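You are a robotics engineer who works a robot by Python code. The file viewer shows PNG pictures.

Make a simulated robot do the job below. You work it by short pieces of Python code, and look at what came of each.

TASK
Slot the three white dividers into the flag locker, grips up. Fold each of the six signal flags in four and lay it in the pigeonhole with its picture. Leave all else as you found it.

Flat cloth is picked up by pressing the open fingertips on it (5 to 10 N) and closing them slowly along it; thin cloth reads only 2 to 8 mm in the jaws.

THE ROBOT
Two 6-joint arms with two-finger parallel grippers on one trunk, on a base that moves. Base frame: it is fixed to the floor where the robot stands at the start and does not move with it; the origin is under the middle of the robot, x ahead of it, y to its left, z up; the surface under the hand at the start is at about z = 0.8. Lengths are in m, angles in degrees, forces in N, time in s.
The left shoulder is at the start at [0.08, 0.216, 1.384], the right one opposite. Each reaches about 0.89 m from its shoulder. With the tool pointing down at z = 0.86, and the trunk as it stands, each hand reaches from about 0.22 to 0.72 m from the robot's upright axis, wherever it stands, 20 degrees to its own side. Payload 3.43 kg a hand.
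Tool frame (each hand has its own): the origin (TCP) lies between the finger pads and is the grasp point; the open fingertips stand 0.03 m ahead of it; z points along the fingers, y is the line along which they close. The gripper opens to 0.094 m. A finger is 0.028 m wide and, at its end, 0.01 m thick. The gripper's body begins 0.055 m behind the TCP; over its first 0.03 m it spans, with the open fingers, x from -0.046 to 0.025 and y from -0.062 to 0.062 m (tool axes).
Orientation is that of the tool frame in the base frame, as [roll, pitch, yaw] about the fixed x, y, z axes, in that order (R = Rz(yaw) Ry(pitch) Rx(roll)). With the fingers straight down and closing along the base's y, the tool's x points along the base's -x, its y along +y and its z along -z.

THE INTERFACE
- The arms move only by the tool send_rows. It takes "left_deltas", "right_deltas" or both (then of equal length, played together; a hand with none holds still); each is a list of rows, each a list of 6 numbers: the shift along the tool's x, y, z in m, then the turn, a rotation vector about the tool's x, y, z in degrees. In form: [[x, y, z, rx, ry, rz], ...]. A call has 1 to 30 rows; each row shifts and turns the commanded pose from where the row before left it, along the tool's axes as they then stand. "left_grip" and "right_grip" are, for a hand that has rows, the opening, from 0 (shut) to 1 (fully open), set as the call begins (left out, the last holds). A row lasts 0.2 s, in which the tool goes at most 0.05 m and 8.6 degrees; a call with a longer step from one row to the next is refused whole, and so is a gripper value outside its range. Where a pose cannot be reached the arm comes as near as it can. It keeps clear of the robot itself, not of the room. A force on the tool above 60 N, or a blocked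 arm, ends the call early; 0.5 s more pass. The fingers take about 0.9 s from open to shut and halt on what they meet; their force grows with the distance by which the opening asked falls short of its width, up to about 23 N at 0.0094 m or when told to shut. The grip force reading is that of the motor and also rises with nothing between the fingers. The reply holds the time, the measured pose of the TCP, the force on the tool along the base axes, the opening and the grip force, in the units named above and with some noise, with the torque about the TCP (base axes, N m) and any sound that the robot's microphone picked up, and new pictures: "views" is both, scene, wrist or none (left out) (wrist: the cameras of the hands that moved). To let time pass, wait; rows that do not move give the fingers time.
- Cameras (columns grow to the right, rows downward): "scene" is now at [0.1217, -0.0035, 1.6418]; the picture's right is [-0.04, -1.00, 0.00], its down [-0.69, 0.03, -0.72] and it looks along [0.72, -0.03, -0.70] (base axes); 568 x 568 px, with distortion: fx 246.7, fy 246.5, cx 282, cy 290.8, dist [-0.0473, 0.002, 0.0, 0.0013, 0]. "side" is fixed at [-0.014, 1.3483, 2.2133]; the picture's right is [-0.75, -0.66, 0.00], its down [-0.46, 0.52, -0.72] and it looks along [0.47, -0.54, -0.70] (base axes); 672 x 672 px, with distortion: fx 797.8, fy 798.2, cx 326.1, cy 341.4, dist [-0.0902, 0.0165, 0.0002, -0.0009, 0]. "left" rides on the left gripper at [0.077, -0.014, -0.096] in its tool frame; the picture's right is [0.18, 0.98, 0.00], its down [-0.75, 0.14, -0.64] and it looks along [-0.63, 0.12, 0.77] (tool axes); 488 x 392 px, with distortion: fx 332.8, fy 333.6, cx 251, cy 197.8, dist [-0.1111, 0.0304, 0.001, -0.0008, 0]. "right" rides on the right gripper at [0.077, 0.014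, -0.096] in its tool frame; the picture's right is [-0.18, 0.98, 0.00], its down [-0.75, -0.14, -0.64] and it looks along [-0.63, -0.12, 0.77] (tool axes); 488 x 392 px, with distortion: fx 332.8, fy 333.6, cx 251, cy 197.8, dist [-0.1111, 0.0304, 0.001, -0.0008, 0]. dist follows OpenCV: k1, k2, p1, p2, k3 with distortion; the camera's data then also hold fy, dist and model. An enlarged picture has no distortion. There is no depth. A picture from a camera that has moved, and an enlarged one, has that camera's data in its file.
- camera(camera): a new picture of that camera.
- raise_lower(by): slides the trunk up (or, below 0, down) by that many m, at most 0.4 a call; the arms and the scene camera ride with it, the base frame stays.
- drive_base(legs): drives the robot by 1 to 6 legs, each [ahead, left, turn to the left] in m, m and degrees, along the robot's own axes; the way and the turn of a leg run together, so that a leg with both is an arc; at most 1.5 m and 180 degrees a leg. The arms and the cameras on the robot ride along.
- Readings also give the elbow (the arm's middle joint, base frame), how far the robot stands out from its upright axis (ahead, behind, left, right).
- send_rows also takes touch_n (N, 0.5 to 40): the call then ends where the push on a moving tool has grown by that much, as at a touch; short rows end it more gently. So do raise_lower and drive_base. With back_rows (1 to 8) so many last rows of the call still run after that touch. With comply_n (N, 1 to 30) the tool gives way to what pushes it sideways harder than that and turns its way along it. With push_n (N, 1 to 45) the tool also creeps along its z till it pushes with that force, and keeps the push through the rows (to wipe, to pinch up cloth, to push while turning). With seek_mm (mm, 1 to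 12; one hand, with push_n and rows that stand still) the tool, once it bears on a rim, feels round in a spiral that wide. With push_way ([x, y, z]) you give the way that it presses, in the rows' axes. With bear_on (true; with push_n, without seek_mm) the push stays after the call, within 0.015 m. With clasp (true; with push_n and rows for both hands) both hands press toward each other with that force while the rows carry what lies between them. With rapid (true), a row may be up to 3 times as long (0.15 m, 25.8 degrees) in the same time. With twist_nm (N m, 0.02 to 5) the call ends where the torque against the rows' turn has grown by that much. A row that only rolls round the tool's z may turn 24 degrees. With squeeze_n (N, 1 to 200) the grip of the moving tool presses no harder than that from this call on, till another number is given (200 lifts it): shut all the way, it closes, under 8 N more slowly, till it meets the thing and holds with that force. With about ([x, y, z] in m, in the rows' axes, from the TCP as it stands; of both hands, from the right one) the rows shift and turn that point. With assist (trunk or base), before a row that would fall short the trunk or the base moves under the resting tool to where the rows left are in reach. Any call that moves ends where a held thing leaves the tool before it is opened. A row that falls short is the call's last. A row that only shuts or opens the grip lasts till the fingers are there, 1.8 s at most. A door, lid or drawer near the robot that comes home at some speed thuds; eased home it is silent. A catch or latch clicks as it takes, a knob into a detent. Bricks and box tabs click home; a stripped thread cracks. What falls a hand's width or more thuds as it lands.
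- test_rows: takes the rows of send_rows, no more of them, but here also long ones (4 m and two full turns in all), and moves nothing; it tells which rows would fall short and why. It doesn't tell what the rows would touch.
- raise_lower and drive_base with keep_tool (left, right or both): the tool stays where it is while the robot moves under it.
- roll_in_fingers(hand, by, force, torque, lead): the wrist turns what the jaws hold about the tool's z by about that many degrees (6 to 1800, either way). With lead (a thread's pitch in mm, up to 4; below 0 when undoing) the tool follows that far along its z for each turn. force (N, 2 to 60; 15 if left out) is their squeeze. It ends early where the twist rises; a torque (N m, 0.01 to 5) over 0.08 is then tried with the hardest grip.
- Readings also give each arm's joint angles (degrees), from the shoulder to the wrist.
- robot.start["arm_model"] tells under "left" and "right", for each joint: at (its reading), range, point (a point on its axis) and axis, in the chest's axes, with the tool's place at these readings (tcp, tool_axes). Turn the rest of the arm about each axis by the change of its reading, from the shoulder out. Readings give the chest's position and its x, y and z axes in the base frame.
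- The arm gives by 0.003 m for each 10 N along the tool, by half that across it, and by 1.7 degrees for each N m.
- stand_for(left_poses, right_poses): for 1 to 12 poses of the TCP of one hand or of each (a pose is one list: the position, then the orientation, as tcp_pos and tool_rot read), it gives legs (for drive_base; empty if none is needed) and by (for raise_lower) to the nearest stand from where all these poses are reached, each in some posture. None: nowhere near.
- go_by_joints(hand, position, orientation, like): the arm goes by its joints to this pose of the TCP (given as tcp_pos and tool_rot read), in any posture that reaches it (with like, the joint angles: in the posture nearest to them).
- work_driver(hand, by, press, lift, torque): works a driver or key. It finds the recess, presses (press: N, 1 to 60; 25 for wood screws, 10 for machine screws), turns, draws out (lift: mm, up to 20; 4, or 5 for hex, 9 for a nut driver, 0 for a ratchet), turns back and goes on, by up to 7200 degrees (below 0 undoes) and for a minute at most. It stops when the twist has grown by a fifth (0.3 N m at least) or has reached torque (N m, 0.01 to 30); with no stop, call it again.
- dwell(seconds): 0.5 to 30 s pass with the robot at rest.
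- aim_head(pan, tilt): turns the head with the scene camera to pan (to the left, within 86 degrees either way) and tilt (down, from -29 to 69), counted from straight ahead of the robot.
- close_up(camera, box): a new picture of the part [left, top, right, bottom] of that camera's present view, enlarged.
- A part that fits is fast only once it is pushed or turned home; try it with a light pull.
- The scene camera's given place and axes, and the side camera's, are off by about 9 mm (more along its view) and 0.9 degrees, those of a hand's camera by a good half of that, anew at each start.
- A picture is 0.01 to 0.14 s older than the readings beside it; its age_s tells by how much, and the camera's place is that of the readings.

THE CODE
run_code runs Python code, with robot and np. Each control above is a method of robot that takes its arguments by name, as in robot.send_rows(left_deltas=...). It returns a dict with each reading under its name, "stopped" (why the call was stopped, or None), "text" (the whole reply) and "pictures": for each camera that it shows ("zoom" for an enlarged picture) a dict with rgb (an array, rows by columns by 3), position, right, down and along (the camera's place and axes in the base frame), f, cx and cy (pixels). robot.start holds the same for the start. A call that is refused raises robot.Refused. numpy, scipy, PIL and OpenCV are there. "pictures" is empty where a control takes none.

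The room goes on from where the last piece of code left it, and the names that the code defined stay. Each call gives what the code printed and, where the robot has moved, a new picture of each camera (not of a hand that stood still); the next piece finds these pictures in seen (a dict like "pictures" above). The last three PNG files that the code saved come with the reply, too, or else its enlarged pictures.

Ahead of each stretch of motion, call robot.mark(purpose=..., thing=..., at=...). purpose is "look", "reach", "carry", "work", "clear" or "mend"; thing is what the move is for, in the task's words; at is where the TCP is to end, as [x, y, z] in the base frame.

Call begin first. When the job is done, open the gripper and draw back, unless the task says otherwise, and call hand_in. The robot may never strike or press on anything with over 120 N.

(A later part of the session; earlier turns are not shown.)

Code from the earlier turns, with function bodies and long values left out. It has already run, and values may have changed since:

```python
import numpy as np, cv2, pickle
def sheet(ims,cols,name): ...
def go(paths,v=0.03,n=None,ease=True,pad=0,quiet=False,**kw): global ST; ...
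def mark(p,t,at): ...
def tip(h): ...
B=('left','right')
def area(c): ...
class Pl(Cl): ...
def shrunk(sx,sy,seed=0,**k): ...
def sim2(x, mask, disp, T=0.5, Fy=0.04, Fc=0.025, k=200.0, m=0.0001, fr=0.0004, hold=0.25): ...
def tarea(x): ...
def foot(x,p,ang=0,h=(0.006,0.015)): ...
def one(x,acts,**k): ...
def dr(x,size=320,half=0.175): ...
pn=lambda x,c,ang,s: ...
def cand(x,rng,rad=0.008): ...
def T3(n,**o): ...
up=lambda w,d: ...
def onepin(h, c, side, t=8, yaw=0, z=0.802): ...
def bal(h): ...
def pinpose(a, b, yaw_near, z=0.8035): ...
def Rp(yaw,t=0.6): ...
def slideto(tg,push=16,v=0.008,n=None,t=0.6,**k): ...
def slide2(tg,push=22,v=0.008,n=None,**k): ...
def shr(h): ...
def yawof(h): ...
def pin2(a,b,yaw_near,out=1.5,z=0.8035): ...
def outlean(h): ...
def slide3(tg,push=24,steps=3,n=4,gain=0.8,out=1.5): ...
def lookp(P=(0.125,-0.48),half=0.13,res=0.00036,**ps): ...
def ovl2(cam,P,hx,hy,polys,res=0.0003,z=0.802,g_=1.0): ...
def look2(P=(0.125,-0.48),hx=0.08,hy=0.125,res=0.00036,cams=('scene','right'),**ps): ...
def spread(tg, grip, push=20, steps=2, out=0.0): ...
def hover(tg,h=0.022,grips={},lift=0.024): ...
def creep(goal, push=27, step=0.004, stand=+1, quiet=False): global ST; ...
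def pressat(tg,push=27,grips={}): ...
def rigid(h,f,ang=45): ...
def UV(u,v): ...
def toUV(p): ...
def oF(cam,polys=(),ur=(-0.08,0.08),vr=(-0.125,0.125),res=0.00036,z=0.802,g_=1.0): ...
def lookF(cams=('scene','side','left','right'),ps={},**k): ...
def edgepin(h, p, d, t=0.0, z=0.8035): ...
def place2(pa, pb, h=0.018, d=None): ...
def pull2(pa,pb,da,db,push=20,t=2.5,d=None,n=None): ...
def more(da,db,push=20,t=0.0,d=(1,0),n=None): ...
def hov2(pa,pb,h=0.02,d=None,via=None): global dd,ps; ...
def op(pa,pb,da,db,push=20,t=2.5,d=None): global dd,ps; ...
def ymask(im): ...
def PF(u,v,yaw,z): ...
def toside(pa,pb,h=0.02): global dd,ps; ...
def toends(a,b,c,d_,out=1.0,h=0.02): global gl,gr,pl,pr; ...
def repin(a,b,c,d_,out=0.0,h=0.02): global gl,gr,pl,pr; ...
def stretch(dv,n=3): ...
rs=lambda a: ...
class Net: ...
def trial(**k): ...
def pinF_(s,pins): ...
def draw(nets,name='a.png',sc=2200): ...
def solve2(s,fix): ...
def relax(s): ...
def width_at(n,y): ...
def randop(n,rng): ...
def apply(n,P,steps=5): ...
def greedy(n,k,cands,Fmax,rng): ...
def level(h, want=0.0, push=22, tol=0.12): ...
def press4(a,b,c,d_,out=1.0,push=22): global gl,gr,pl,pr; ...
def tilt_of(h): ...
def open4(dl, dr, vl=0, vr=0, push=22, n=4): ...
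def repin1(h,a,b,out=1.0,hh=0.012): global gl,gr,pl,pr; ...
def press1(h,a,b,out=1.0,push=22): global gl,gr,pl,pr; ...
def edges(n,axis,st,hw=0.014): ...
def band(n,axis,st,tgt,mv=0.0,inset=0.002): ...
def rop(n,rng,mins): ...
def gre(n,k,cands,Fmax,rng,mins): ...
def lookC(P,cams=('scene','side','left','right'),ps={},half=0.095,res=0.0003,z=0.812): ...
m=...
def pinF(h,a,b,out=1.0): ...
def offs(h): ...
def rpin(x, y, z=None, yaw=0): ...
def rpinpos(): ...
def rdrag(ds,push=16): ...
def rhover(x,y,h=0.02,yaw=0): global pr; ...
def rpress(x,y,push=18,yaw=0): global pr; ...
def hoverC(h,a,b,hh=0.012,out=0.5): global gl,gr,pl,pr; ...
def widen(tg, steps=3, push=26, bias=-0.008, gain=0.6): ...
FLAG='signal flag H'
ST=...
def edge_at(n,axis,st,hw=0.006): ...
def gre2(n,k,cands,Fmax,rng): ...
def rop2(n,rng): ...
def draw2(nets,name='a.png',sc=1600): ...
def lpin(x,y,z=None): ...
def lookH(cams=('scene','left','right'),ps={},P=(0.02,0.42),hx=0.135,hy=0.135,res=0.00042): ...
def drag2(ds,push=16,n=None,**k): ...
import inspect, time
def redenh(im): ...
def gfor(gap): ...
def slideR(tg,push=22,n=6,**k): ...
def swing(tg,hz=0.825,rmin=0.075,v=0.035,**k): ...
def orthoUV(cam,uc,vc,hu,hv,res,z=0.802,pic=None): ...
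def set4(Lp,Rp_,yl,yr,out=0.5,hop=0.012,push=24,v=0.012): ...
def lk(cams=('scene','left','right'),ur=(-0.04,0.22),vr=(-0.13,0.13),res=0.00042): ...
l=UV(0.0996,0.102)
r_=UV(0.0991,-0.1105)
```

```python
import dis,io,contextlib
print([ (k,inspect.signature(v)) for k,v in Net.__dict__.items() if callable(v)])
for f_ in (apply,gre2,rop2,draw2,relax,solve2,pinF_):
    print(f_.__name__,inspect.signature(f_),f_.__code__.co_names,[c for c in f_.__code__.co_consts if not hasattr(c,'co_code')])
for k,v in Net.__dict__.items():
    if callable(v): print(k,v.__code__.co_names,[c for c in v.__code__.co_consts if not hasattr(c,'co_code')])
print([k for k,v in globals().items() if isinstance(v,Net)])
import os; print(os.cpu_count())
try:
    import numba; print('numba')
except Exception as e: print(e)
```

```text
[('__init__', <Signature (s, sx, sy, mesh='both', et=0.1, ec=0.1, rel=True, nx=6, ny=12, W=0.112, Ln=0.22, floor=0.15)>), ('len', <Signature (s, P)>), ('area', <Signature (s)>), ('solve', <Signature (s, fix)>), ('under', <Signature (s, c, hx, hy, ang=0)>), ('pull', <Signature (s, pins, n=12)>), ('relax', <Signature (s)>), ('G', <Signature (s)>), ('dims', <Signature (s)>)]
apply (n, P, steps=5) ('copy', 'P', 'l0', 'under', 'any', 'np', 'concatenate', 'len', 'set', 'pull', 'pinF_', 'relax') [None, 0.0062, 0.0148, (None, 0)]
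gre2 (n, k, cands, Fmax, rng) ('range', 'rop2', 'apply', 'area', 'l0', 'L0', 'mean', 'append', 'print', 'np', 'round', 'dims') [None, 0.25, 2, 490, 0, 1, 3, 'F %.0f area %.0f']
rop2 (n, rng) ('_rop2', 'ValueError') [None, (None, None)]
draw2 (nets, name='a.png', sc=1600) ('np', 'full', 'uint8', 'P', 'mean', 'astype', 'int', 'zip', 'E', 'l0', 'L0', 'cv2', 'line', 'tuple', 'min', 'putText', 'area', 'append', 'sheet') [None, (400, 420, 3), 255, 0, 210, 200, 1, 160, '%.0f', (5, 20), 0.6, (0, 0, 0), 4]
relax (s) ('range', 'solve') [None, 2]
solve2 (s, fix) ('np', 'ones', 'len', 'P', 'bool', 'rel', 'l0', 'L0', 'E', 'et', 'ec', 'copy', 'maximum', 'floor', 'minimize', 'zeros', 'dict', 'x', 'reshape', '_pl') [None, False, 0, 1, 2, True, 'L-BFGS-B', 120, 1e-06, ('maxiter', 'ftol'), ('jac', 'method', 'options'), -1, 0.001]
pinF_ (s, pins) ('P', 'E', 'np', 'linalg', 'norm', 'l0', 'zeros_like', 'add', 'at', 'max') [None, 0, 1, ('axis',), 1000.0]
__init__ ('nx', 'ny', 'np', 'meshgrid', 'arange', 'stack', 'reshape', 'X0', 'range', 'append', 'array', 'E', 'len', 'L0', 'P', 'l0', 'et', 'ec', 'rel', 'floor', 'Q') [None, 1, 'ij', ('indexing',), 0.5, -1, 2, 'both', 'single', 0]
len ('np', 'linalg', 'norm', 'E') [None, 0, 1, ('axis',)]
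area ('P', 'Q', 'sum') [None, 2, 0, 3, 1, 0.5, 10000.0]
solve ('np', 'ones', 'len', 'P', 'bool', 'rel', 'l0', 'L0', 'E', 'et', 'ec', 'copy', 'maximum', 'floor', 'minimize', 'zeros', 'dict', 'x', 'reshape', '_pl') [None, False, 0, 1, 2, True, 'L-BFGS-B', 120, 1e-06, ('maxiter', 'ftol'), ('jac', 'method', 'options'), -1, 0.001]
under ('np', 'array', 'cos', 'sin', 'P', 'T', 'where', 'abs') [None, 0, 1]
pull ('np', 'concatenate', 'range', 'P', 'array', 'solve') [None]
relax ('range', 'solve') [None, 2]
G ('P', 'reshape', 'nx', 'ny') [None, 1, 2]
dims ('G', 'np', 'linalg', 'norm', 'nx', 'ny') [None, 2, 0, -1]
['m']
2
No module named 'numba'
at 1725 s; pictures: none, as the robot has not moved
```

```python
print(m.nx,m.ny,m.et,m.ec,m.rel,m.floor,len(m.E),m.area())
from scipy.optimize import minimize
from scipy.interpolate import interp1d
import scipy.sparse as sp, scipy.sparse.linalg as spl
class CN:
    def __init__(s,P,mesh='both',et=0.1,ec=0.1,kd=1.0,ref='L0',Lu=0.23,Lv=0.22,floor=0.15):
        s.n=P.shape[0]; n=s.n; s.P=P.reshape(-1,2).copy(); I=np.arange(n*n).reshape(n,n); s.I=I
        X0=np.stack(np.meshgrid(np.linspace(0,Lu,n),np.linspace(0,Lv,n),indexing='ij'),-1).reshape(-1,2)
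        E=[np.stack([I[:-1].ravel(),I[1:].ravel()],1),np.stack([I[:,:-1].ravel(),I[:,1:].ravel()],1)]
        k=[np.ones(len(E[0])),np.ones(len(E[1]))]
        d1=np.stack([I[:-1,:-1].ravel(),I[1:,1:].ravel()],1); d2=np.stack([I[:-1,1:].ravel(),I[1:,:-1].ravel()],1)
        par=((np.arange(n-1)[:,None]+np.arange(n-1)[None])%2==0).ravel()
        D={'both':[d1,d2],'d1':[d1],'d2':[d2],'alt':[d1[par],d2[~par]]}[mesh]
        E+=D; k+=[np.full(len(d),kd) for d in D]
        s.E=np.vstack(E); s.k=np.concatenate(k); s.L0=np.linalg.norm(X0[s.E[:,0]]-X0[s.E[:,1]],axis=1)
        s.l0=np.minimum(s.len(s.P),s.L0); s.et,s.ec,s.ref,s.floor=et,ec,ref,floor
        m_=len(s.E); s.A=sp.csr_matrix((np.r_[np.ones(m_),-np.ones(m_)],(np.r_[np.arange(m_),np.arange(m_)],np.r_[s.E[:,1],s.E[:,0]])),shape=(m_,n*n)); s.AT=s.A.T.tocsr()
    def len(s,P): return np.linalg.norm(P[s.E[:,1]]-P[s.E[:,0]],axis=1)
    def copy(s):
        import copy; c=copy.copy(s); c.P=s.P.copy(); c.l0=s.l0.copy(); return c
    def G(s): return s.P.reshape(s.n,s.n,2)
    def area(s):
        G=s.G(); a=G[1:,1:]-G[:-1,:-1]; b=G[:-1,1:]-G[1:,:-1]
        return 0.5*(a[...,0]*b[...,1]-a[...,1]*b[...,0]).sum()*1e4
    def solve(s,fix,it=80):
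        free=np.ones(len(s.P),bool); free[fix]=False
        r=s.l0 if s.ref=='l0' else s.L0
        hi=np.where(s.l0>=s.L0-1e-9,1.0,s.et*r); lo=-s.ec*r; P0=s.P.copy(); P=s.P.copy(); kk=s.k/r; capl=s.L0*(1+s.et)
        hi=s.et*r
        def f(x):
            P[free]=x.reshape(-1,2)*1e-3; d=s.A@P; l=np.sqrt((d*d).sum(1)+1e-12); e=l-s.l0
            c=np.clip(e,lo,hi); ov=np.maximum(l-capl,0); un=np.minimum(l-s.floor*s.L0,0)
            en=(kk*(c*(e-0.5*c)+3*ov*ov+0.5*un*un)).sum(); F=kk*(c+6*ov+un)
            g=s.AT@(d*(F/l)[:,None]); dp=P-P0
            en+=0.02*(dp*dp).sum(); g=g+0.04*dp
            s._F=g
            return en*1e3,g[free].ravel()
        x=minimize(f,P[free].ravel()*1e3,jac=True,method='L-BFGS-B',options=dict(maxiter=it,ftol=1e-7)).x
        f(x); s.P=P; l=s.len(P); s.l0=np.clip(l-np.clip(l-s.l0,lo,hi),s.floor*s.L0,s.L0)
    def nearest(s,c,k=1):
        return np.argsort(np.linalg.norm(s.P-np.array(c),axis=1))[:k]
    def pull(s,pins,n=6):
        fix=np.concatenate([p for p,_ in pins])
        for i in range(n):
            # spread the step over the free nodes as a first guess
            for p,d in pins: s.P[p]+=np.array(d)/n
            s.solve(fix)
        return [np.linalg.norm(s._F[p].sum(0))/s.et for p,_ in pins]
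    def relax(s):
        s.solve(np.array([],int),it=120)
def coons(bot,topc,lft,rgt,n):
    """edges as polylines in (u,v): bot=hoist (v from - to +), topc=fly, rgt = v-low side (u up), lft = v-high side"""
    def rs_(c):
        c=np.array(c,float)*1e-3; t=np.linspace(0,1,len(c)); return interp1d(t,c,axis=0)(np.linspace(0,1,n))
    b,t,l,r=map(rs_,(bot,topc,lft,rgt)); s_=np.linspace(0,1,n)[:,None,None]; w=np.linspace(0,1,n)[None,:,None]
    return (1-s_)*b[None]+s_*t[None]+(1-w)*r[:,None]+w*l[:,None]-((1-s_)*((1-w)*b[0]+w*b[-1])+s_*((1-w)*t[0]+w*t[-1]))
def drawN(nets,name='a.png',sc=1500,labels=None,pins=None,cols=5):
    ims=[]
    for i,s in enumerate(nets):
        im=np.full((400,400,3),255,np.uint8); c=s.P.mean(0); Q=lambda P:np.stack([200-(P[...,1]-c[1])*sc,200-(P[...,0]-c[0])*sc],-1).astype(int)
        q=Q(s.P); ns=2*s.n*(s.n-1)
        for (a_,b_),l,L in list(zip(s.E,s.l0,s.L0))[:ns]:
            x=l/L; cv2.line(im,tuple(map(int,q[a_])),tuple(map(int,q[b_])),(int(255*min(1,2*(1-x))),int(170*x),0),1)
        if pins and pins[i] is not None:
            for p in pins[i]: cv2.circle(im,tuple(map(int,Q(np.array(p)))),6,(0,0,255),2)
        cv2.putText(im,'%.0f %s'%(s.area(),labels[i] if labels else ''),(5,20),0,0.5,(0,0,0)); ims.append(im)
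    sheet(ims,min(cols,len(ims)),name)
n=13
G0=coons([(12,-68),(12,-35),(17,-5),(14,30),(2,68)],[(187,-48),(178,-25),(166,0),(172,22),(190,52)],[(2,68),(45,44),(91,34),(138,42),(190,52)],[(12,-68),(50,-59),(95,-45),(140,-46),(187,-48)],n)
res=[];lab=[]
t0=time.time()
for mesh,kd,ec,ref in [('both',1,0.1,'L0'),('both',0.5,0.1,'L0'),('both',0.5,0.03,'L0'),('both',1,0.03,'L0'),('d1',1,0.1,'L0'),('d1',1,0.03,'L0'),('alt',1,0.1,'L0'),('alt',1,0.03,'L0'),('both',1,0.1,'l0'),('alt',1,0.05,'l0')]:
    s=CN(G0,mesh,0.08,ec*0.8,kd,ref); I=s.I
    pins=[(I[3,-3:],(0.001,0.050)),(I[3,:3],(0,-0.047)),(I[10,-2:],(0,0.060)),(I[10,:2],(0,-0.059))]
    F=s.pull(pins,n=10); G=s.G()
    print(mesh,kd,ec,ref,'mid length %.0f (obs 112) red %.0f (62)  mid width %.0f (173)  at pins %.0f'%((G[-1,6,0]-G[0,6,0])*1e3,(G[-1,6,0]-G[6,6,0])*1e3,(G[6,-1,1]-G[6,0,1])*1e3,(G[3,-1,1]-G[3,0,1])*1e3),np.round(F,1))
    res.append(s); lab.append('%s %s %s %s'%(mesh,kd,ec,ref))
print(time.time()-t0); drawN(res,labels=lab)
```

```text
6 6 0.1 0.05 True 0.15 120 62.56660447428843
both 1 0.1 L0 mid length 126 (obs 112) red 66 (62)  mid width 140 (173)  at pins 200 [20.2 21.5 17.  15.9]
both 0.5 0.1 L0 mid length 134 (obs 112) red 72 (62)  mid width 139 (173)  at pins 200 [15.1 15.7 11.8 11.1]
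both 0.5 0.03 L0 mid length 113 (obs 112) red 61 (62)  mid width 139 (173)  at pins 200 [15.3 16.  12.6 11.8]
both 1 0.03 L0 mid length 94 (obs 112) red 51 (62)  mid width 140 (173)  at pins 200 [21.1 22.1 18.2 17.3]
d1 1 0.1 L0 mid length 126 (obs 112) red 70 (62)  mid width 136 (173)  at pins 200 [ 9.4 18.1 15.5  6.7]
d1 1 0.03 L0 mid length 122 (obs 112) red 68 (62)  mid width 137 (173)  at pins 200 [ 9.5 17.9 15.3  6.7]
alt 1 0.1 L0 mid length 128 (obs 112) red 68 (62)  mid width 138 (173)  at pins 200 [14.8 15.4 12.  11.2]
alt 1 0.03 L0 mid length 111 (obs 112) red 60 (62)  mid width 138 (173)  at pins 200 [14.6 15.4 12.4 11.8]
both 1 0.1 l0 mid length 126 (obs 112) red 65 (62)  mid width 139 (173)  at pins 200 [20.4 21.6 17.5 16.4]
alt 1 0.05 l0 mid length 118 (obs 112) red 63 (62)  mid width 138 (173)  at pins 200 [15.2 16.3 12.8 11.8]
1.4449114799499512
at 1725 s; pictures: a.png
```

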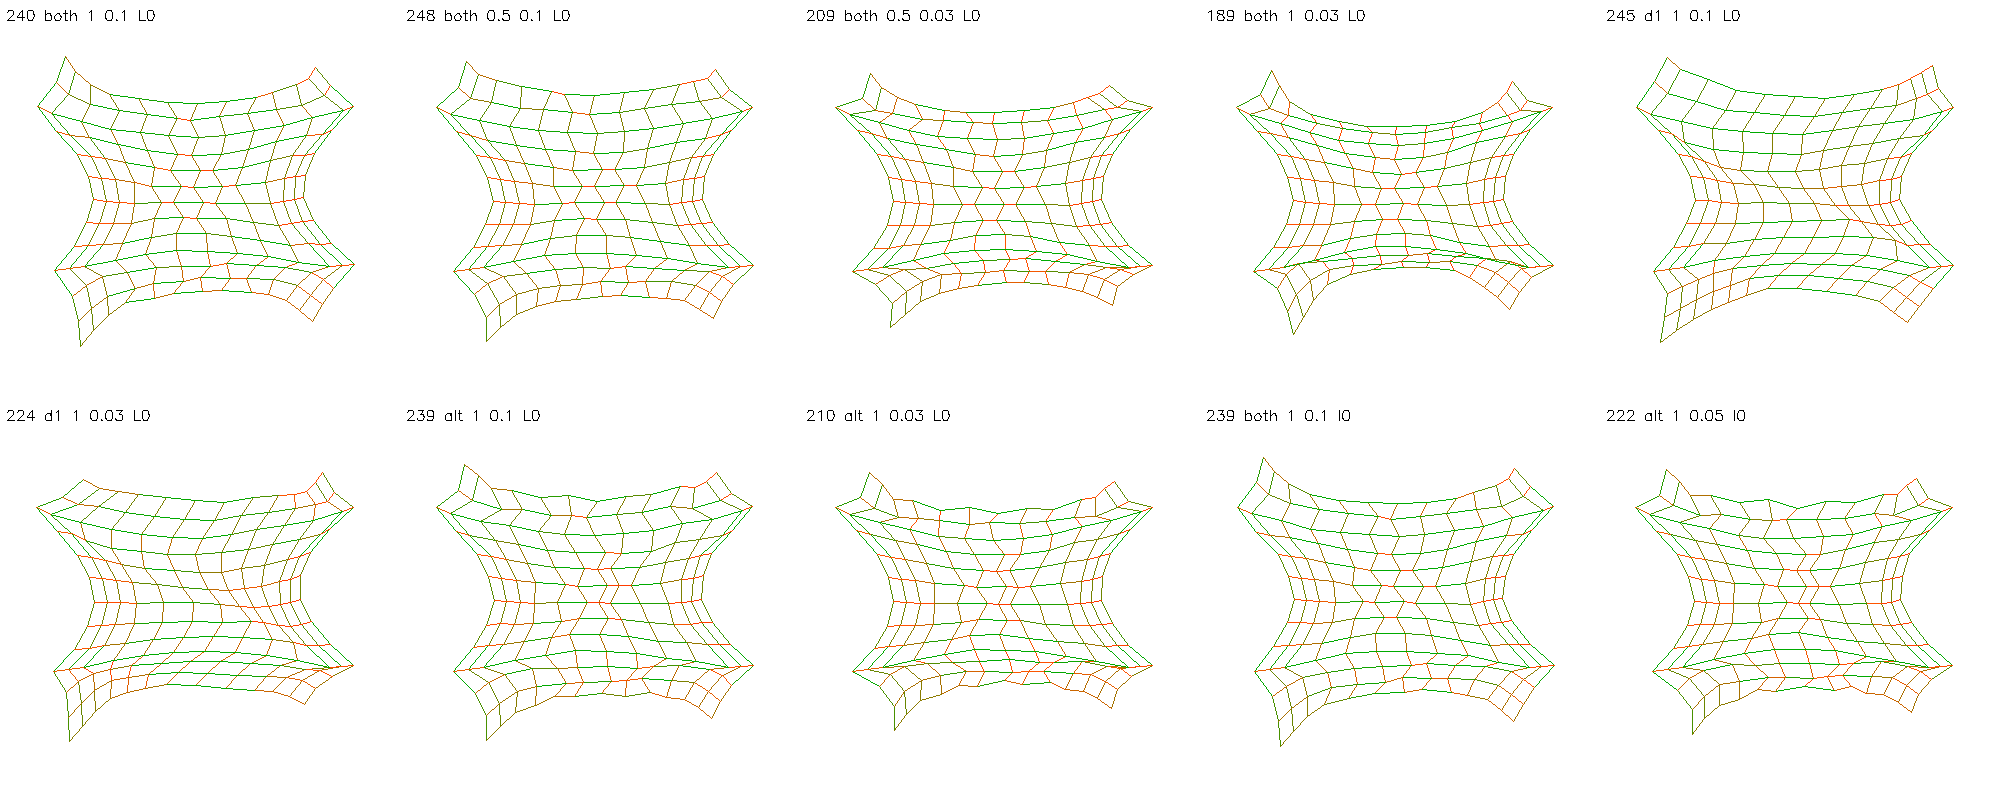

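```python
n=13
lft=[(0,78),(11,63),(28,52),(47,44),(63,39),(80,35),(97,34),(115,38),(133,41),(150,44),(166,46),(181,48),(196,60)]
rgt=[(5,-72),(18,-70),(31,-65),(47,-60),(64,-56),(80,-48),(97,-45),(115,-46),(132,-46),(150,-47),(165,-50),(178,-50),(189,-45)]
bot=[(5,-72),(7,-55),(12,-32),(17,-5),(16,20),(7,45),(0,78)]; tp_=[(189,-45),(182,-30),(172,-15),(166,0),(172,15),(180,35),(196,60)]
G0=coons(bot,tp_,lft,rgt,n)
res=[];lab=[]
for mesh,kd,et,ec,ref in [('both',0.5,0.05,0.02,'L0'),('both',0.25,0.05,0.01,'L0'),('both',0.5,0.02,0.006,'L0'),('both',0.25,0.02,0.004,'L0'),('d1',1,0.03,0.005,'L0'),('alt',1,0.03,0.01,'L0'),('alt',1,0.03,0.02,'L0'),('alt',1,0.05,0.02,'l0'),('both',0.5,0.05,0.02,'l0'),('both',0.5,0.03,0.03,'l0')]:
    s=CN(G0,mesh,et,ec,kd,ref,Lu=0.208,Lv=0.22); I=s.I
    pins=[(I[3,-2:],(0.001,0.050)),(I[3,:2],(0,-0.047)),(I[9,-2:],(0,0.060)),(I[9,:2],(0,-0.059))]
    F=s.pull(pins,n=14); G=s.G()
    print(mesh,kd,et,ec,ref,'mid length %.0f (obs 112) red %.0f (62)  mid width %.0f (173)  at pins %.0f'%((G[-1,6,0]-G[0,6,0])*1e3,(G[-1,6,0]-G[6,6,0])*1e3,(G[6,-1,1]-G[6,0,1])*1e3,(G[3,-1,1]-G[3,0,1])*1e3),np.round(F,1))
    res.append(s); lab.append('%s %s %s %s %s'%(mesh,kd,et,ec,ref))
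drawN(res,labels=lab)
```

```text
both 0.5 0.05 0.02 L0 mid length 122 (obs 112) red 60 (62)  mid width 167 (173)  at pins 201 [11.6 13.2 15.  14.6]
both 0.25 0.05 0.01 L0 mid length 122 (obs 112) red 57 (62)  mid width 168 (173)  at pins 201 [ 9.1 10.1 11.9 11.7]
both 0.5 0.02 0.006 L0 mid length 112 (obs 112) red 52 (62)  mid width 177 (173)  at pins 201 [17.7 20.3 30.6 29.4]
both 0.25 0.02 0.004 L0 mid length 123 (obs 112) red 56 (62)  mid width 177 (173)  at pins 201 [11.7 13.6 24.4 23.7]
d1 1 0.03 0.005 L0 mid length 109 (obs 112) red 56 (62)  mid width 172 (173)  at pins 201 [ 8.9 19.9 24.9 15.3]
alt 1 0.03 0.01 L0 mid length 107 (obs 112) red 51 (62)  mid width 173 (173)  at pins 201 [13.8 16.  22.7 21.1]
alt 1 0.03 0.02 L0 mid length 126 (obs 112) red 61 (62)  mid width 173 (173)  at pins 201 [14.  15.4 22.3 20.9]
alt 1 0.05 0.02 l0 mid length 112 (obs 112) red 54 (62)  mid width 167 (173)  at pins 201 [12.  13.6 16.2 15.3]
both 0.5 0.05 0.02 l0 mid length 120 (obs 112) red 58 (62)  mid width 167 (173)  at pins 201 [11.9 13.4 15.3 14.8]
both 0.5 0.03 0.03 l0 mid length 144 (obs 112) red 72 (62)  mid width 173 (173)  at pins 201 [12.1 14.4 20.1 19.2]
at 1725 s; pictures: a.png
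```

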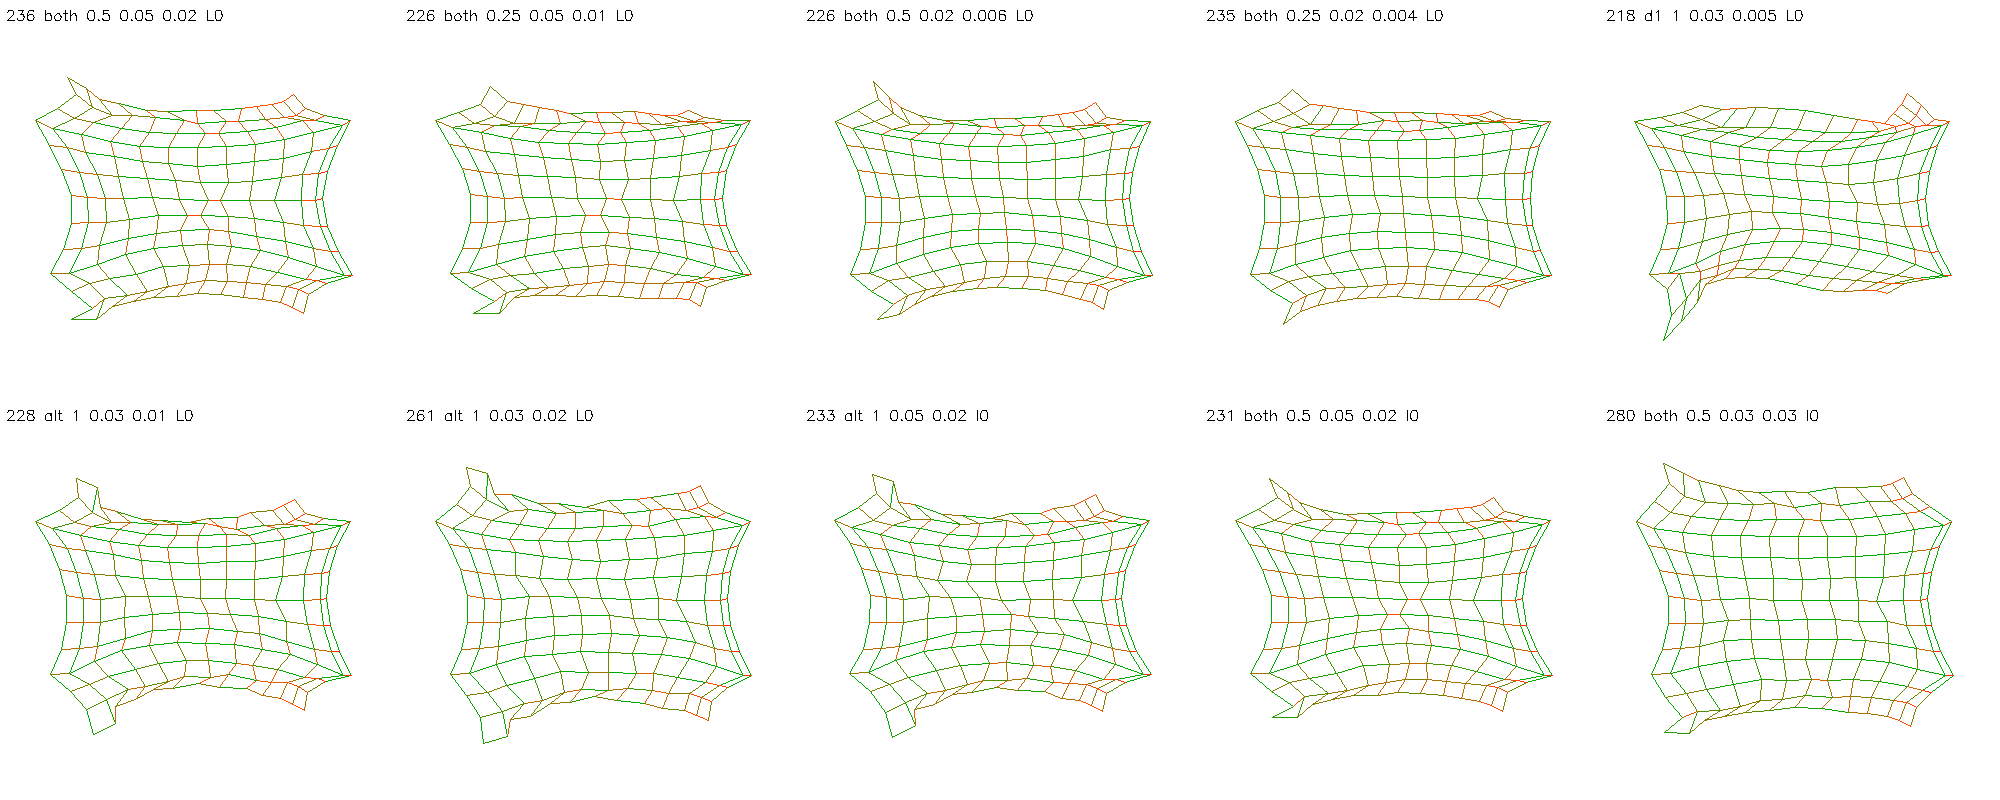

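```python
def start_net(mesh,kd,et,ec,ref):
    s=CN(G0,mesh,et,ec,kd,ref,Lu=0.208,Lv=0.21); I=s.I
    s.pull([(I[3,-2:],(0.001,0.050)),(I[3,:2],(0,-0.047)),(I[9,-2:],(0,0.060)),(I[9,:2],(0,-0.059))],n=14); s.relax(); return s
def opN(s,d,ia,ib,frac=1.0,hold=0.005,smax=0.104,n=None):
    s=s.copy(); I=s.I if d=='u' else s.I.T; ax=0 if d=='u' else 1
    Ld,Lt=(0.208,0.21) if d=='u' else (0.21,0.208)
    ids=[I[0,ia[0]],I[0,ia[1]],I[-1,ib[0]],I[-1,ib[1]]]; p=s.P[ids]
    for k in (0,2):
        g=np.linalg.norm(p[k+1]-p[k])
        if g>smax+0.004 or g<0.014: return None
    c=p.mean(0); T_=np.zeros((4,2)); mat=np.array([ia[0],ia[1],ib[0],ib[1]])/(s.n-1)*Lt; mat-=mat.mean()
    sets=[];lock=[]
    for k in range(4):
        sel=np.where((np.abs(s.P[:,1-ax]-p[k,1-ax])<0.006)&((s.P[:,ax]-p[k,ax])*(1 if k<2 else -1)<hold))[0]
        sel=np.union1d(sel,[ids[k]]); sets.append(sel)
        rows=np.array([np.argwhere(I==j)[0][0] for j in sel]); depth=rows.max() if k<2 else s.n-1-rows.min()
        lock.append(max(0,depth*Ld/(s.n-1)-np.ptp(s.P[sel,ax])))
    for k in (0,2):
        g=min(smax,mat[k+1]-mat[k]); g=max(g,np.linalg.norm(p[k+1]-p[k])*0.999) if g<smax else g; mm=(mat[k]+mat[k+1])/2
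        T_[k,1-ax]=mm-g/2; T_[k+1,1-ax]=mm+g/2
    for k in (0,1):
        Lk=Ld-lock[k]-lock[k+2]; T_[k,ax]=-Lk/2; T_[k+2,ax]=Lk/2
    # best rigid fit of the target to the present pins
    q=p-c; H_=T_.T@q; a_=np.arctan2(H_[0,1]-H_[1,0],H_[0,0]+H_[1,1]); Rm=np.array([[np.cos(a_),-np.sin(a_)],[np.sin(a_),np.cos(a_)]])
    D=(T_@Rm.T+c-p)*frac
    s.pull([(sets[k],D[k]) for k in range(4)],n=n or max(3,int(np.abs(D).max()/0.005))); s.relax()
    G=s.G(); e=(G[-1]-G[0]).mean(0); f_=(G[:,-1]-G[:,0]).mean(0); a_=np.arctan2(e[1]-f_[0],e[0]+f_[1])
    s.P=(s.P-s.P.mean(0))@np.array([[np.cos(a_),-np.sin(a_)],[np.sin(a_),np.cos(a_)]])
    return s
S1=start_net('both',0.5,0.03,0.009,'L0'); S2=start_net('alt',1,0.04,0.015,'l0')
def runseq(S,seq,**k):
    out=[S]
    for o in seq:
        r=opN(out[-1],*o,**k)
        if r is None: print('infeasible',o); break
        out.append(r)
    return out
t0=time.time(); allr=[];lab=[]
for seq in ([('u',(0,6),(0,6)),('u',(6,12),(6,12)),('v',(3,9),(3,9)),('u',(3,9),(3,9))],
            [('u',(3,9),(3,9)),('v',(3,9),(3,9)),('u',(3,9),(3,9)),('v',(3,9),(3,9))],
            [('u',(1,7),(1,7)),('u',(5,11),(5,11)),('v',(1,7),(1,7)),('v',(5,11),(5,11))]):
    o=runseq(S1,seq); print([round(x.area()) for x in o]); o+= [o[-1]]*(5-len(o)); allr+=o; lab+=['']+[str(x) for x in seq]
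print(time.time()-t0); drawN(allr,labels=lab)
```

```text
[217, 253, 275, 284, 305]
[217, 256, 263, 267, 265]
[217, 256, 275, 294, 307]
1.1965382099151611
at 1725 s; pictures: a.png
```

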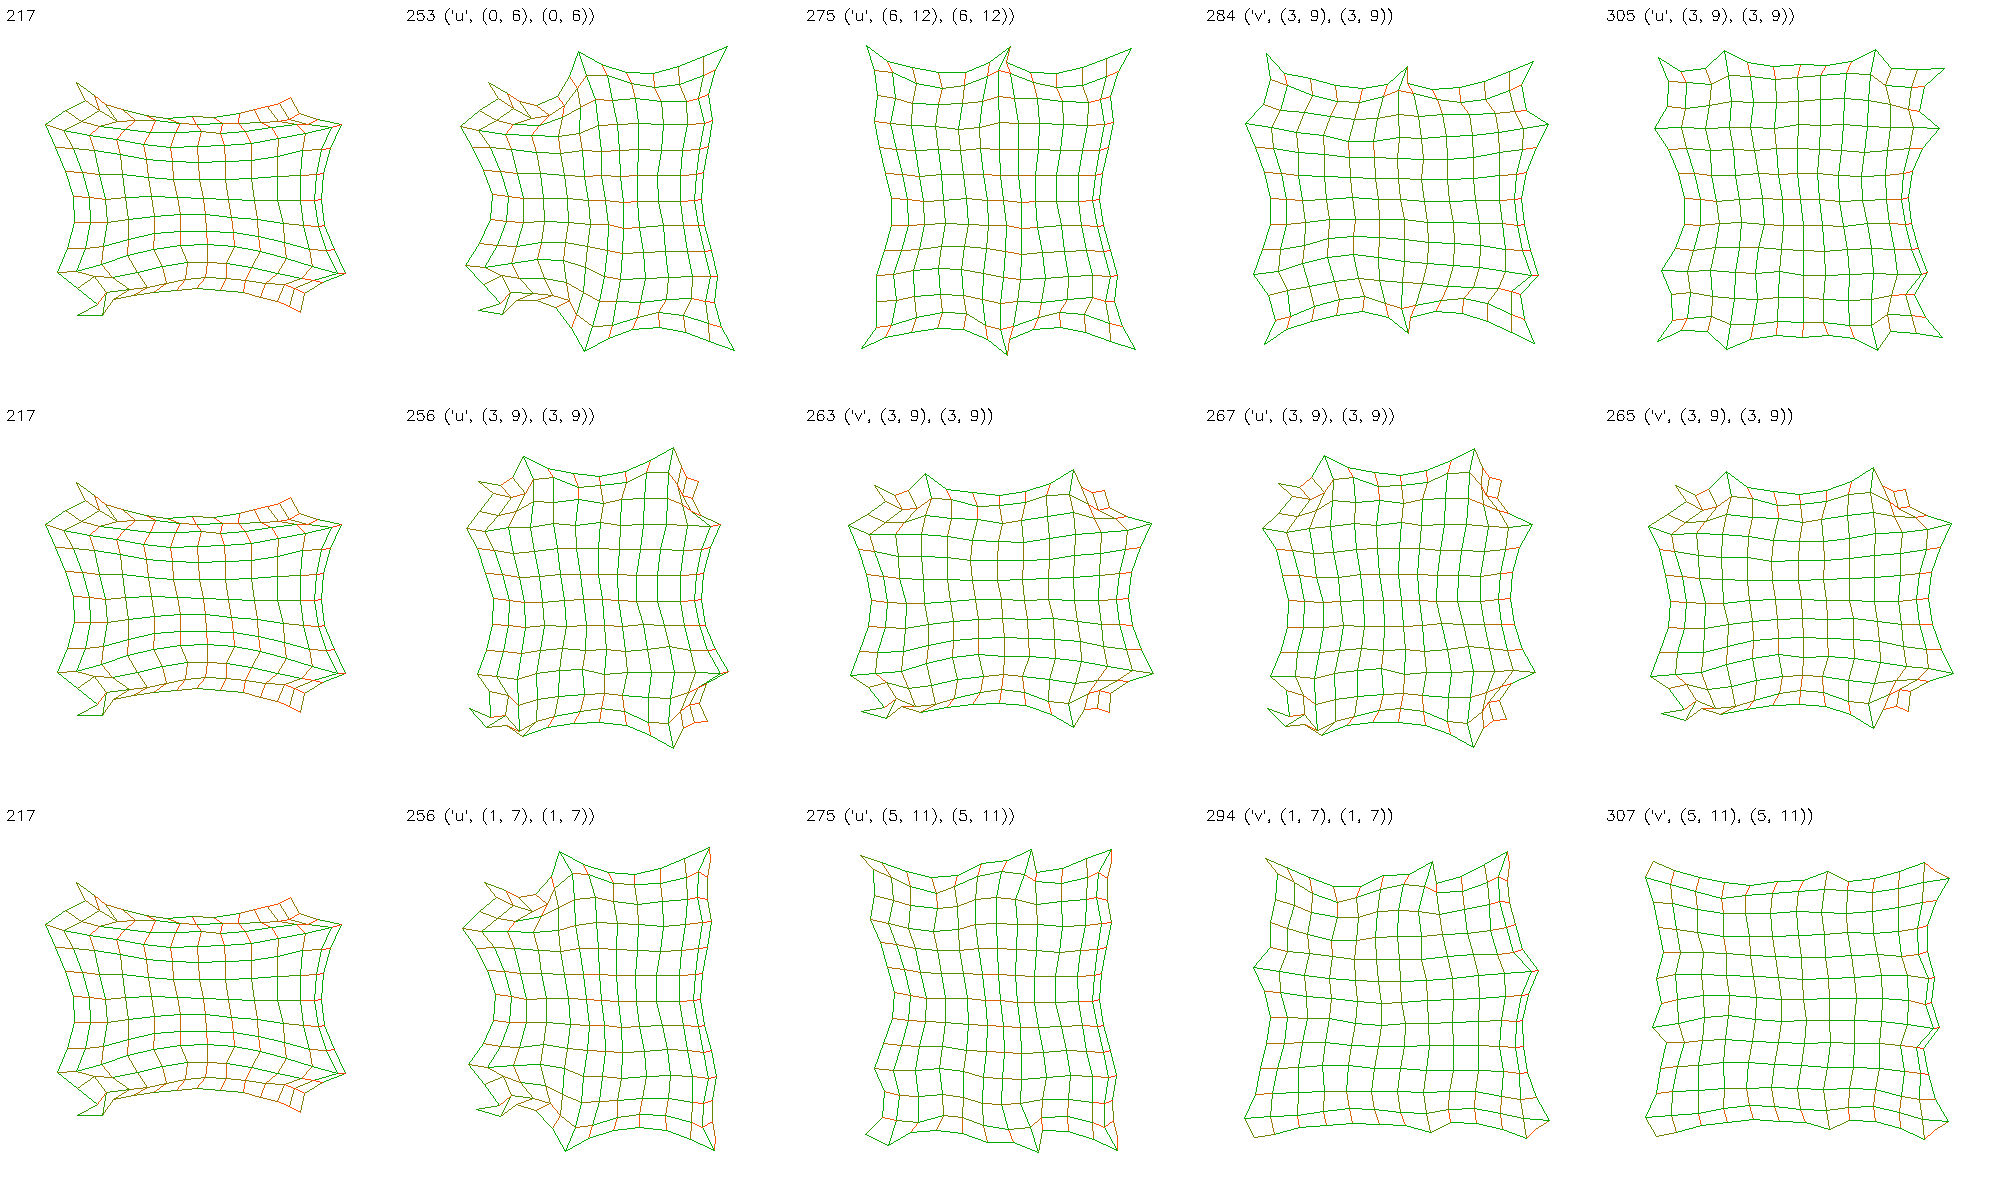

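```python
prs=[(0,6),(1,7),(2,8),(3,9),(4,10),(5,11),(6,12),(1,5),(7,11),(4,8),(2,6),(6,10),(1,4),(8,11)]
def beam(S,depth=6,width=4,tmax=100):
    t0=time.time(); Bm=[(S,[])]
    for d_ in range(depth):
        c=[]
        for s,seq in Bm:
            for d in 'uv':
                for p in prs:
                    r=opN(s,d,p,p)
                    if r is not None: c.append((r.area()+300*((r.l0/r.L0).mean()-0.8),r,seq+[(d,p,p)]))
        c.sort(key=lambda x:-x[0]); Bm=[(r,q) for _,r,q in c[:width]]
        print(d_+1,[round(r.area()) for r,_ in Bm],[(o[0],o[1]) for o in Bm[0][1]],round(time.time()-t0))
        if time.time()-t0>tmax: break
    return Bm
Bm=beam(S1,depth=7,width=3,tmax=80)
seq=Bm[0][1]; o=runseq(S1,seq); o2=runseq(S2,seq); print([round(x.area()) for x in o2])
drawN(o+o2,labels=(['']+[str(x[:2]) for x in seq])*2,cols=4)
```

```text
1 [259, 257, 256] [('u', (5, 11))] 4
2 [285, 283, 281] [('u', (5, 11)), ('u', (2, 8))] 12
3 [302, 302, 301] [('u', (5, 11)), ('u', (1, 7)), ('u', (0, 6))] 19
4 [317, 317, 316] [('u', (5, 11)), ('u', (1, 7)), ('u', (0, 6)), ('v', (4, 10))] 25
5 [328, 327, 326] [('u', (5, 11)), ('u', (1, 7)), ('u', (0, 6)), ('v', (4, 10)), ('u', (4, 10))] 31
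6 [338, 337, 336] [('u', (5, 11)), ('u', (1, 7)), ('u', (0, 6)), ('v', (4, 10)), ('u', (4, 10)), ('v', (2, 8))] 36
7 [347, 346, 345] [('u', (5, 11)), ('u', (1, 7)), ('u', (0, 6)), ('v', (4, 10)), ('u', (4, 10)), ('v', (2, 8)), ('v', (1, 7))] 43
[226, 261, 285, 305, 317, 328, 341, 348]
at 1725 s; pictures: a.png
```

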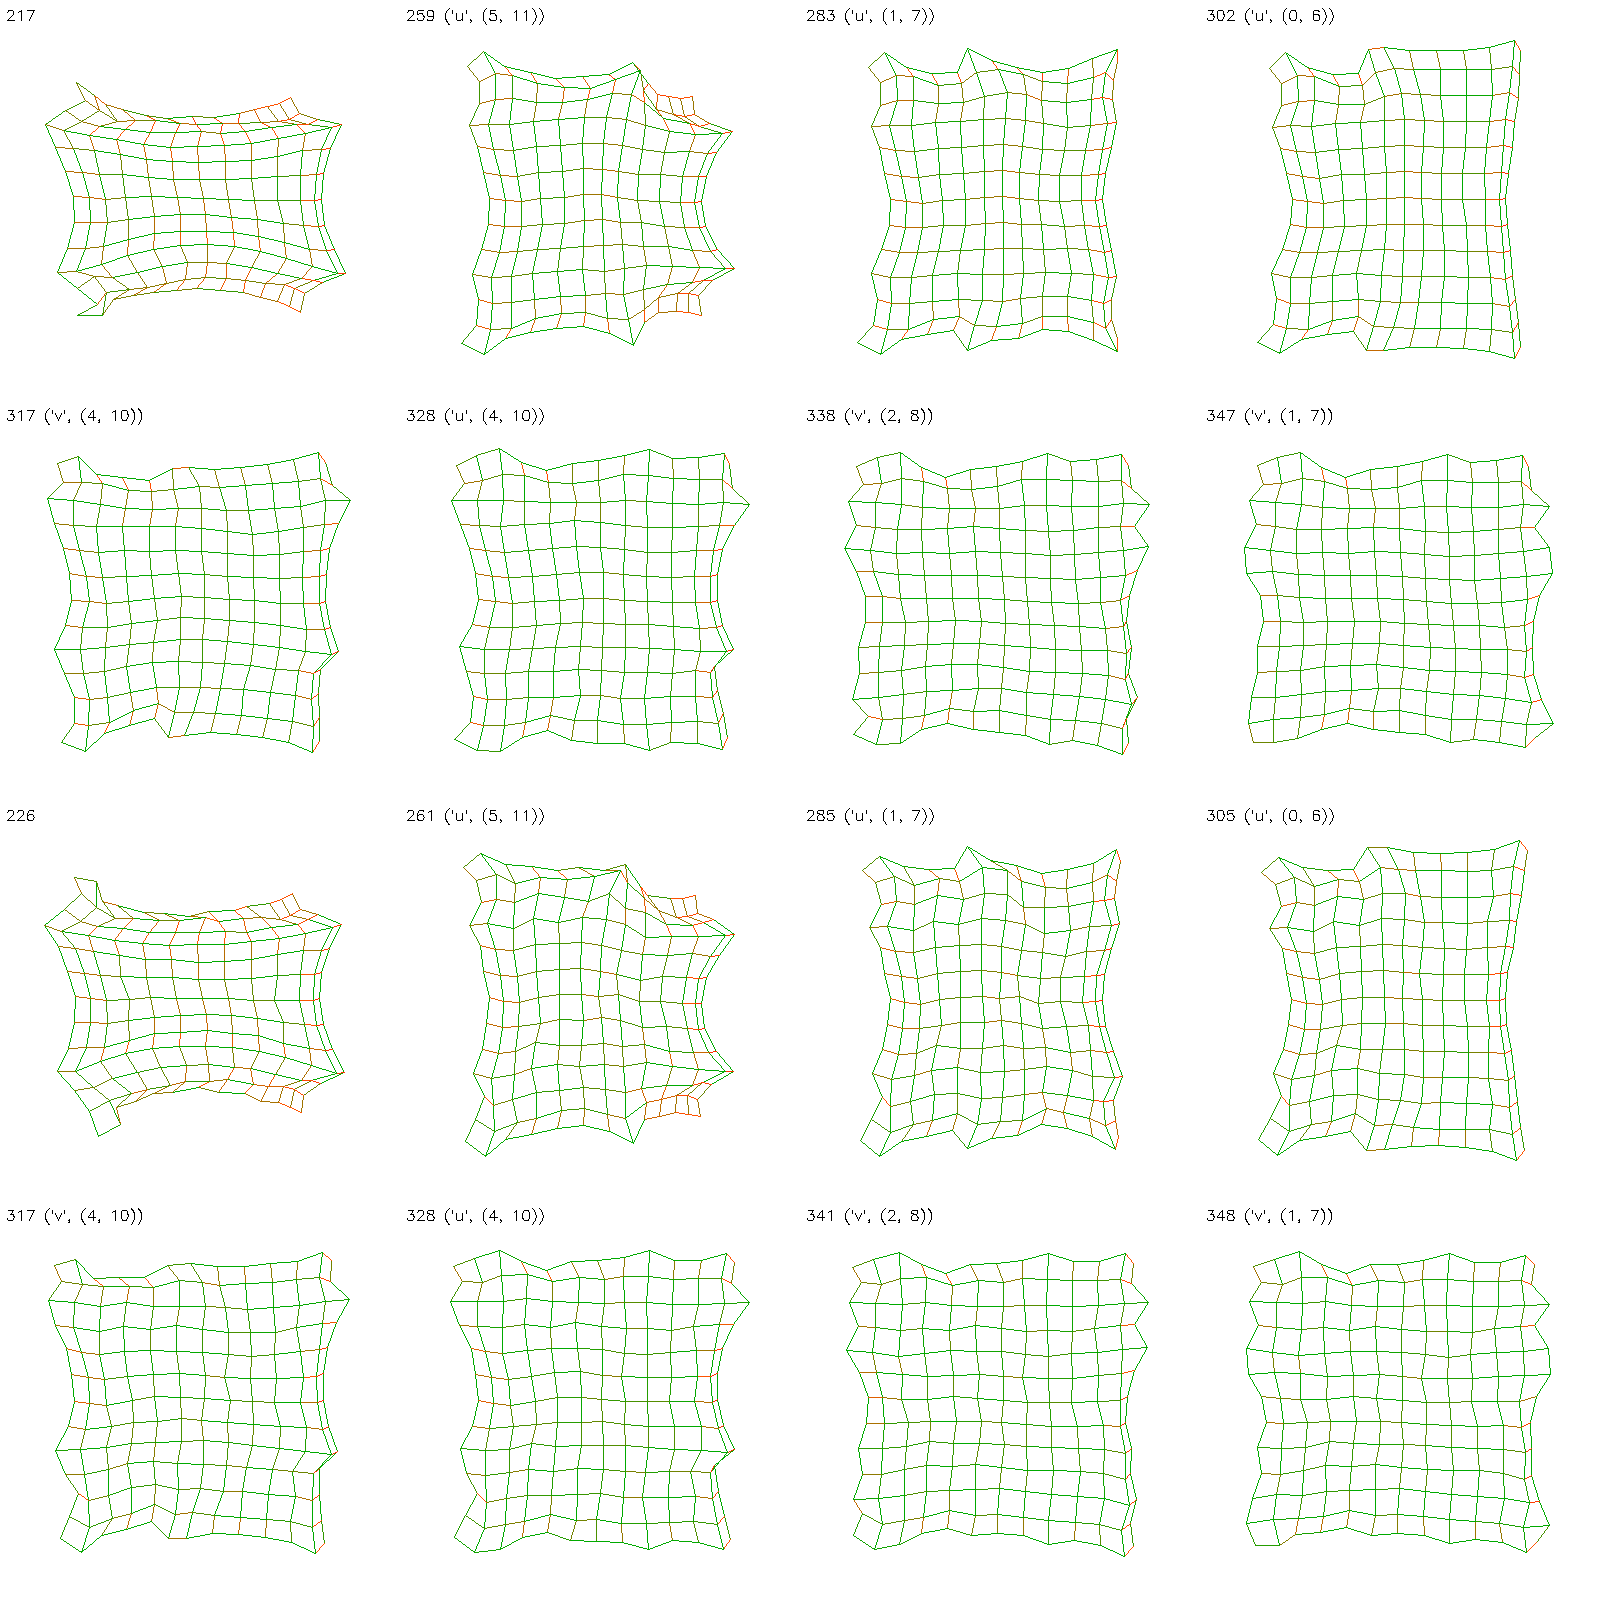

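```python
a=UV(0.020,0.022); b=UV(0.180,0.024)
P=swing({'left':(a[0],a[1],-25,0.836),'right':(b[0],b[1],155,0.836)},hz=0.842,rmin=0.085)
mark('reach',FLAG,(a[0],a[1],0.85))
go(P,v=0.03,quiet=True)
print(ST['stopped'],[ (toUV(tip(h)),round(tip(h)[2],3),round(yawof(h),1)) for h in B])
lk()
```

```text
None [(array([0.0194, 0.0261]), np.float64(0.819), np.float64(-24.7)), (array([0.1789, 0.0181]), np.float64(0.815), np.float64(-204.9))]
at 1729 s; pictures: scene, right, left, side, b.png
```

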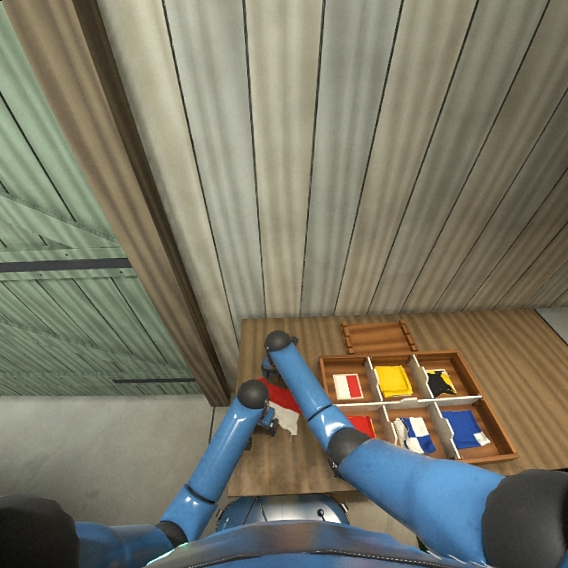

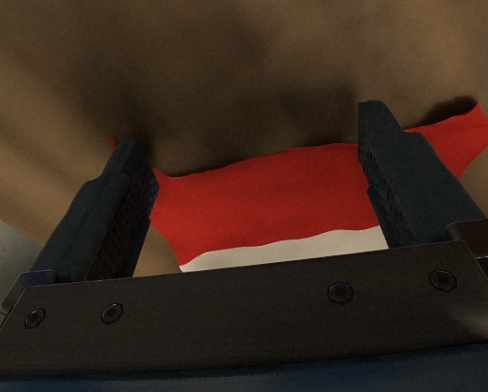

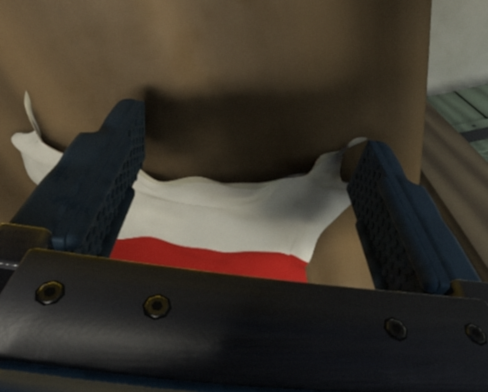

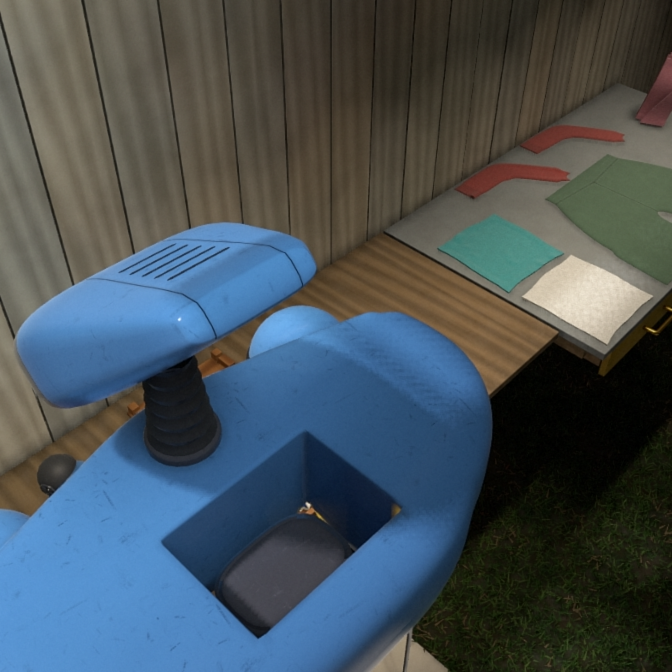

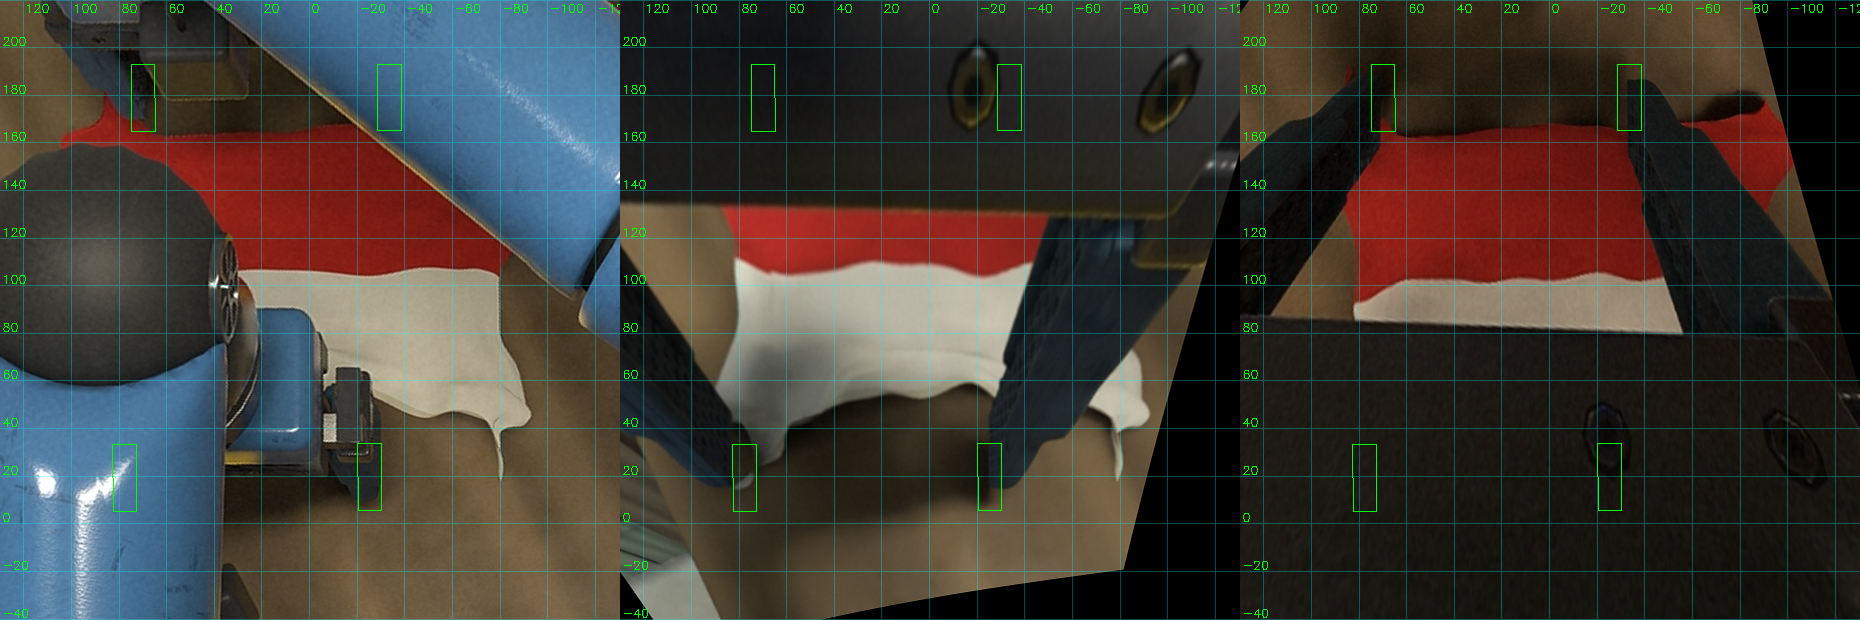

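```python
set4(((0.0465,-0.026),(0.0245,0.068)),((0.174,-0.021),(0.1815,0.080)),-25,155,out=1.0,push=26)
widen({'left':(0,0,-0.001),'right':(0,0,0.001)},steps=1,push=26,bias=0.0)
print([toUV(tip(h)) for h in B])
lk()
```

```text
left gap 0.0865 yaw -11.8
right gap 0.0913 yaw 150.8
None [('left', [-1.5, 0.4, -0.1]), ('right', [1.4, -0.7, 0.6])]
left F [-0.1  7.2 26.1] load share to the far/left finger -0.26 tilt 0.10 tip [-0.021   0.4638  0.8007] gap 0.0868
right F [-0.4 -5.2 27. ] load share to the far/left finger -0.22 tilt -0.00 tip [0.1114 0.4119 0.801 ] gap 0.0904
left F [ 0.9  5.8 25. ] off -0.003 tilt 0.10 [-0.021   0.4637  0.8007] 0.0868
right F [-2.6 -0.7 26.7] off -0.017 tilt -0.00 [0.1115 0.4117 0.801 ] 0.0904
[array([0.0356, 0.0207]), array([0.1776, 0.0295])]
at 1734 s; pictures: scene, right, left, side, b.png
```

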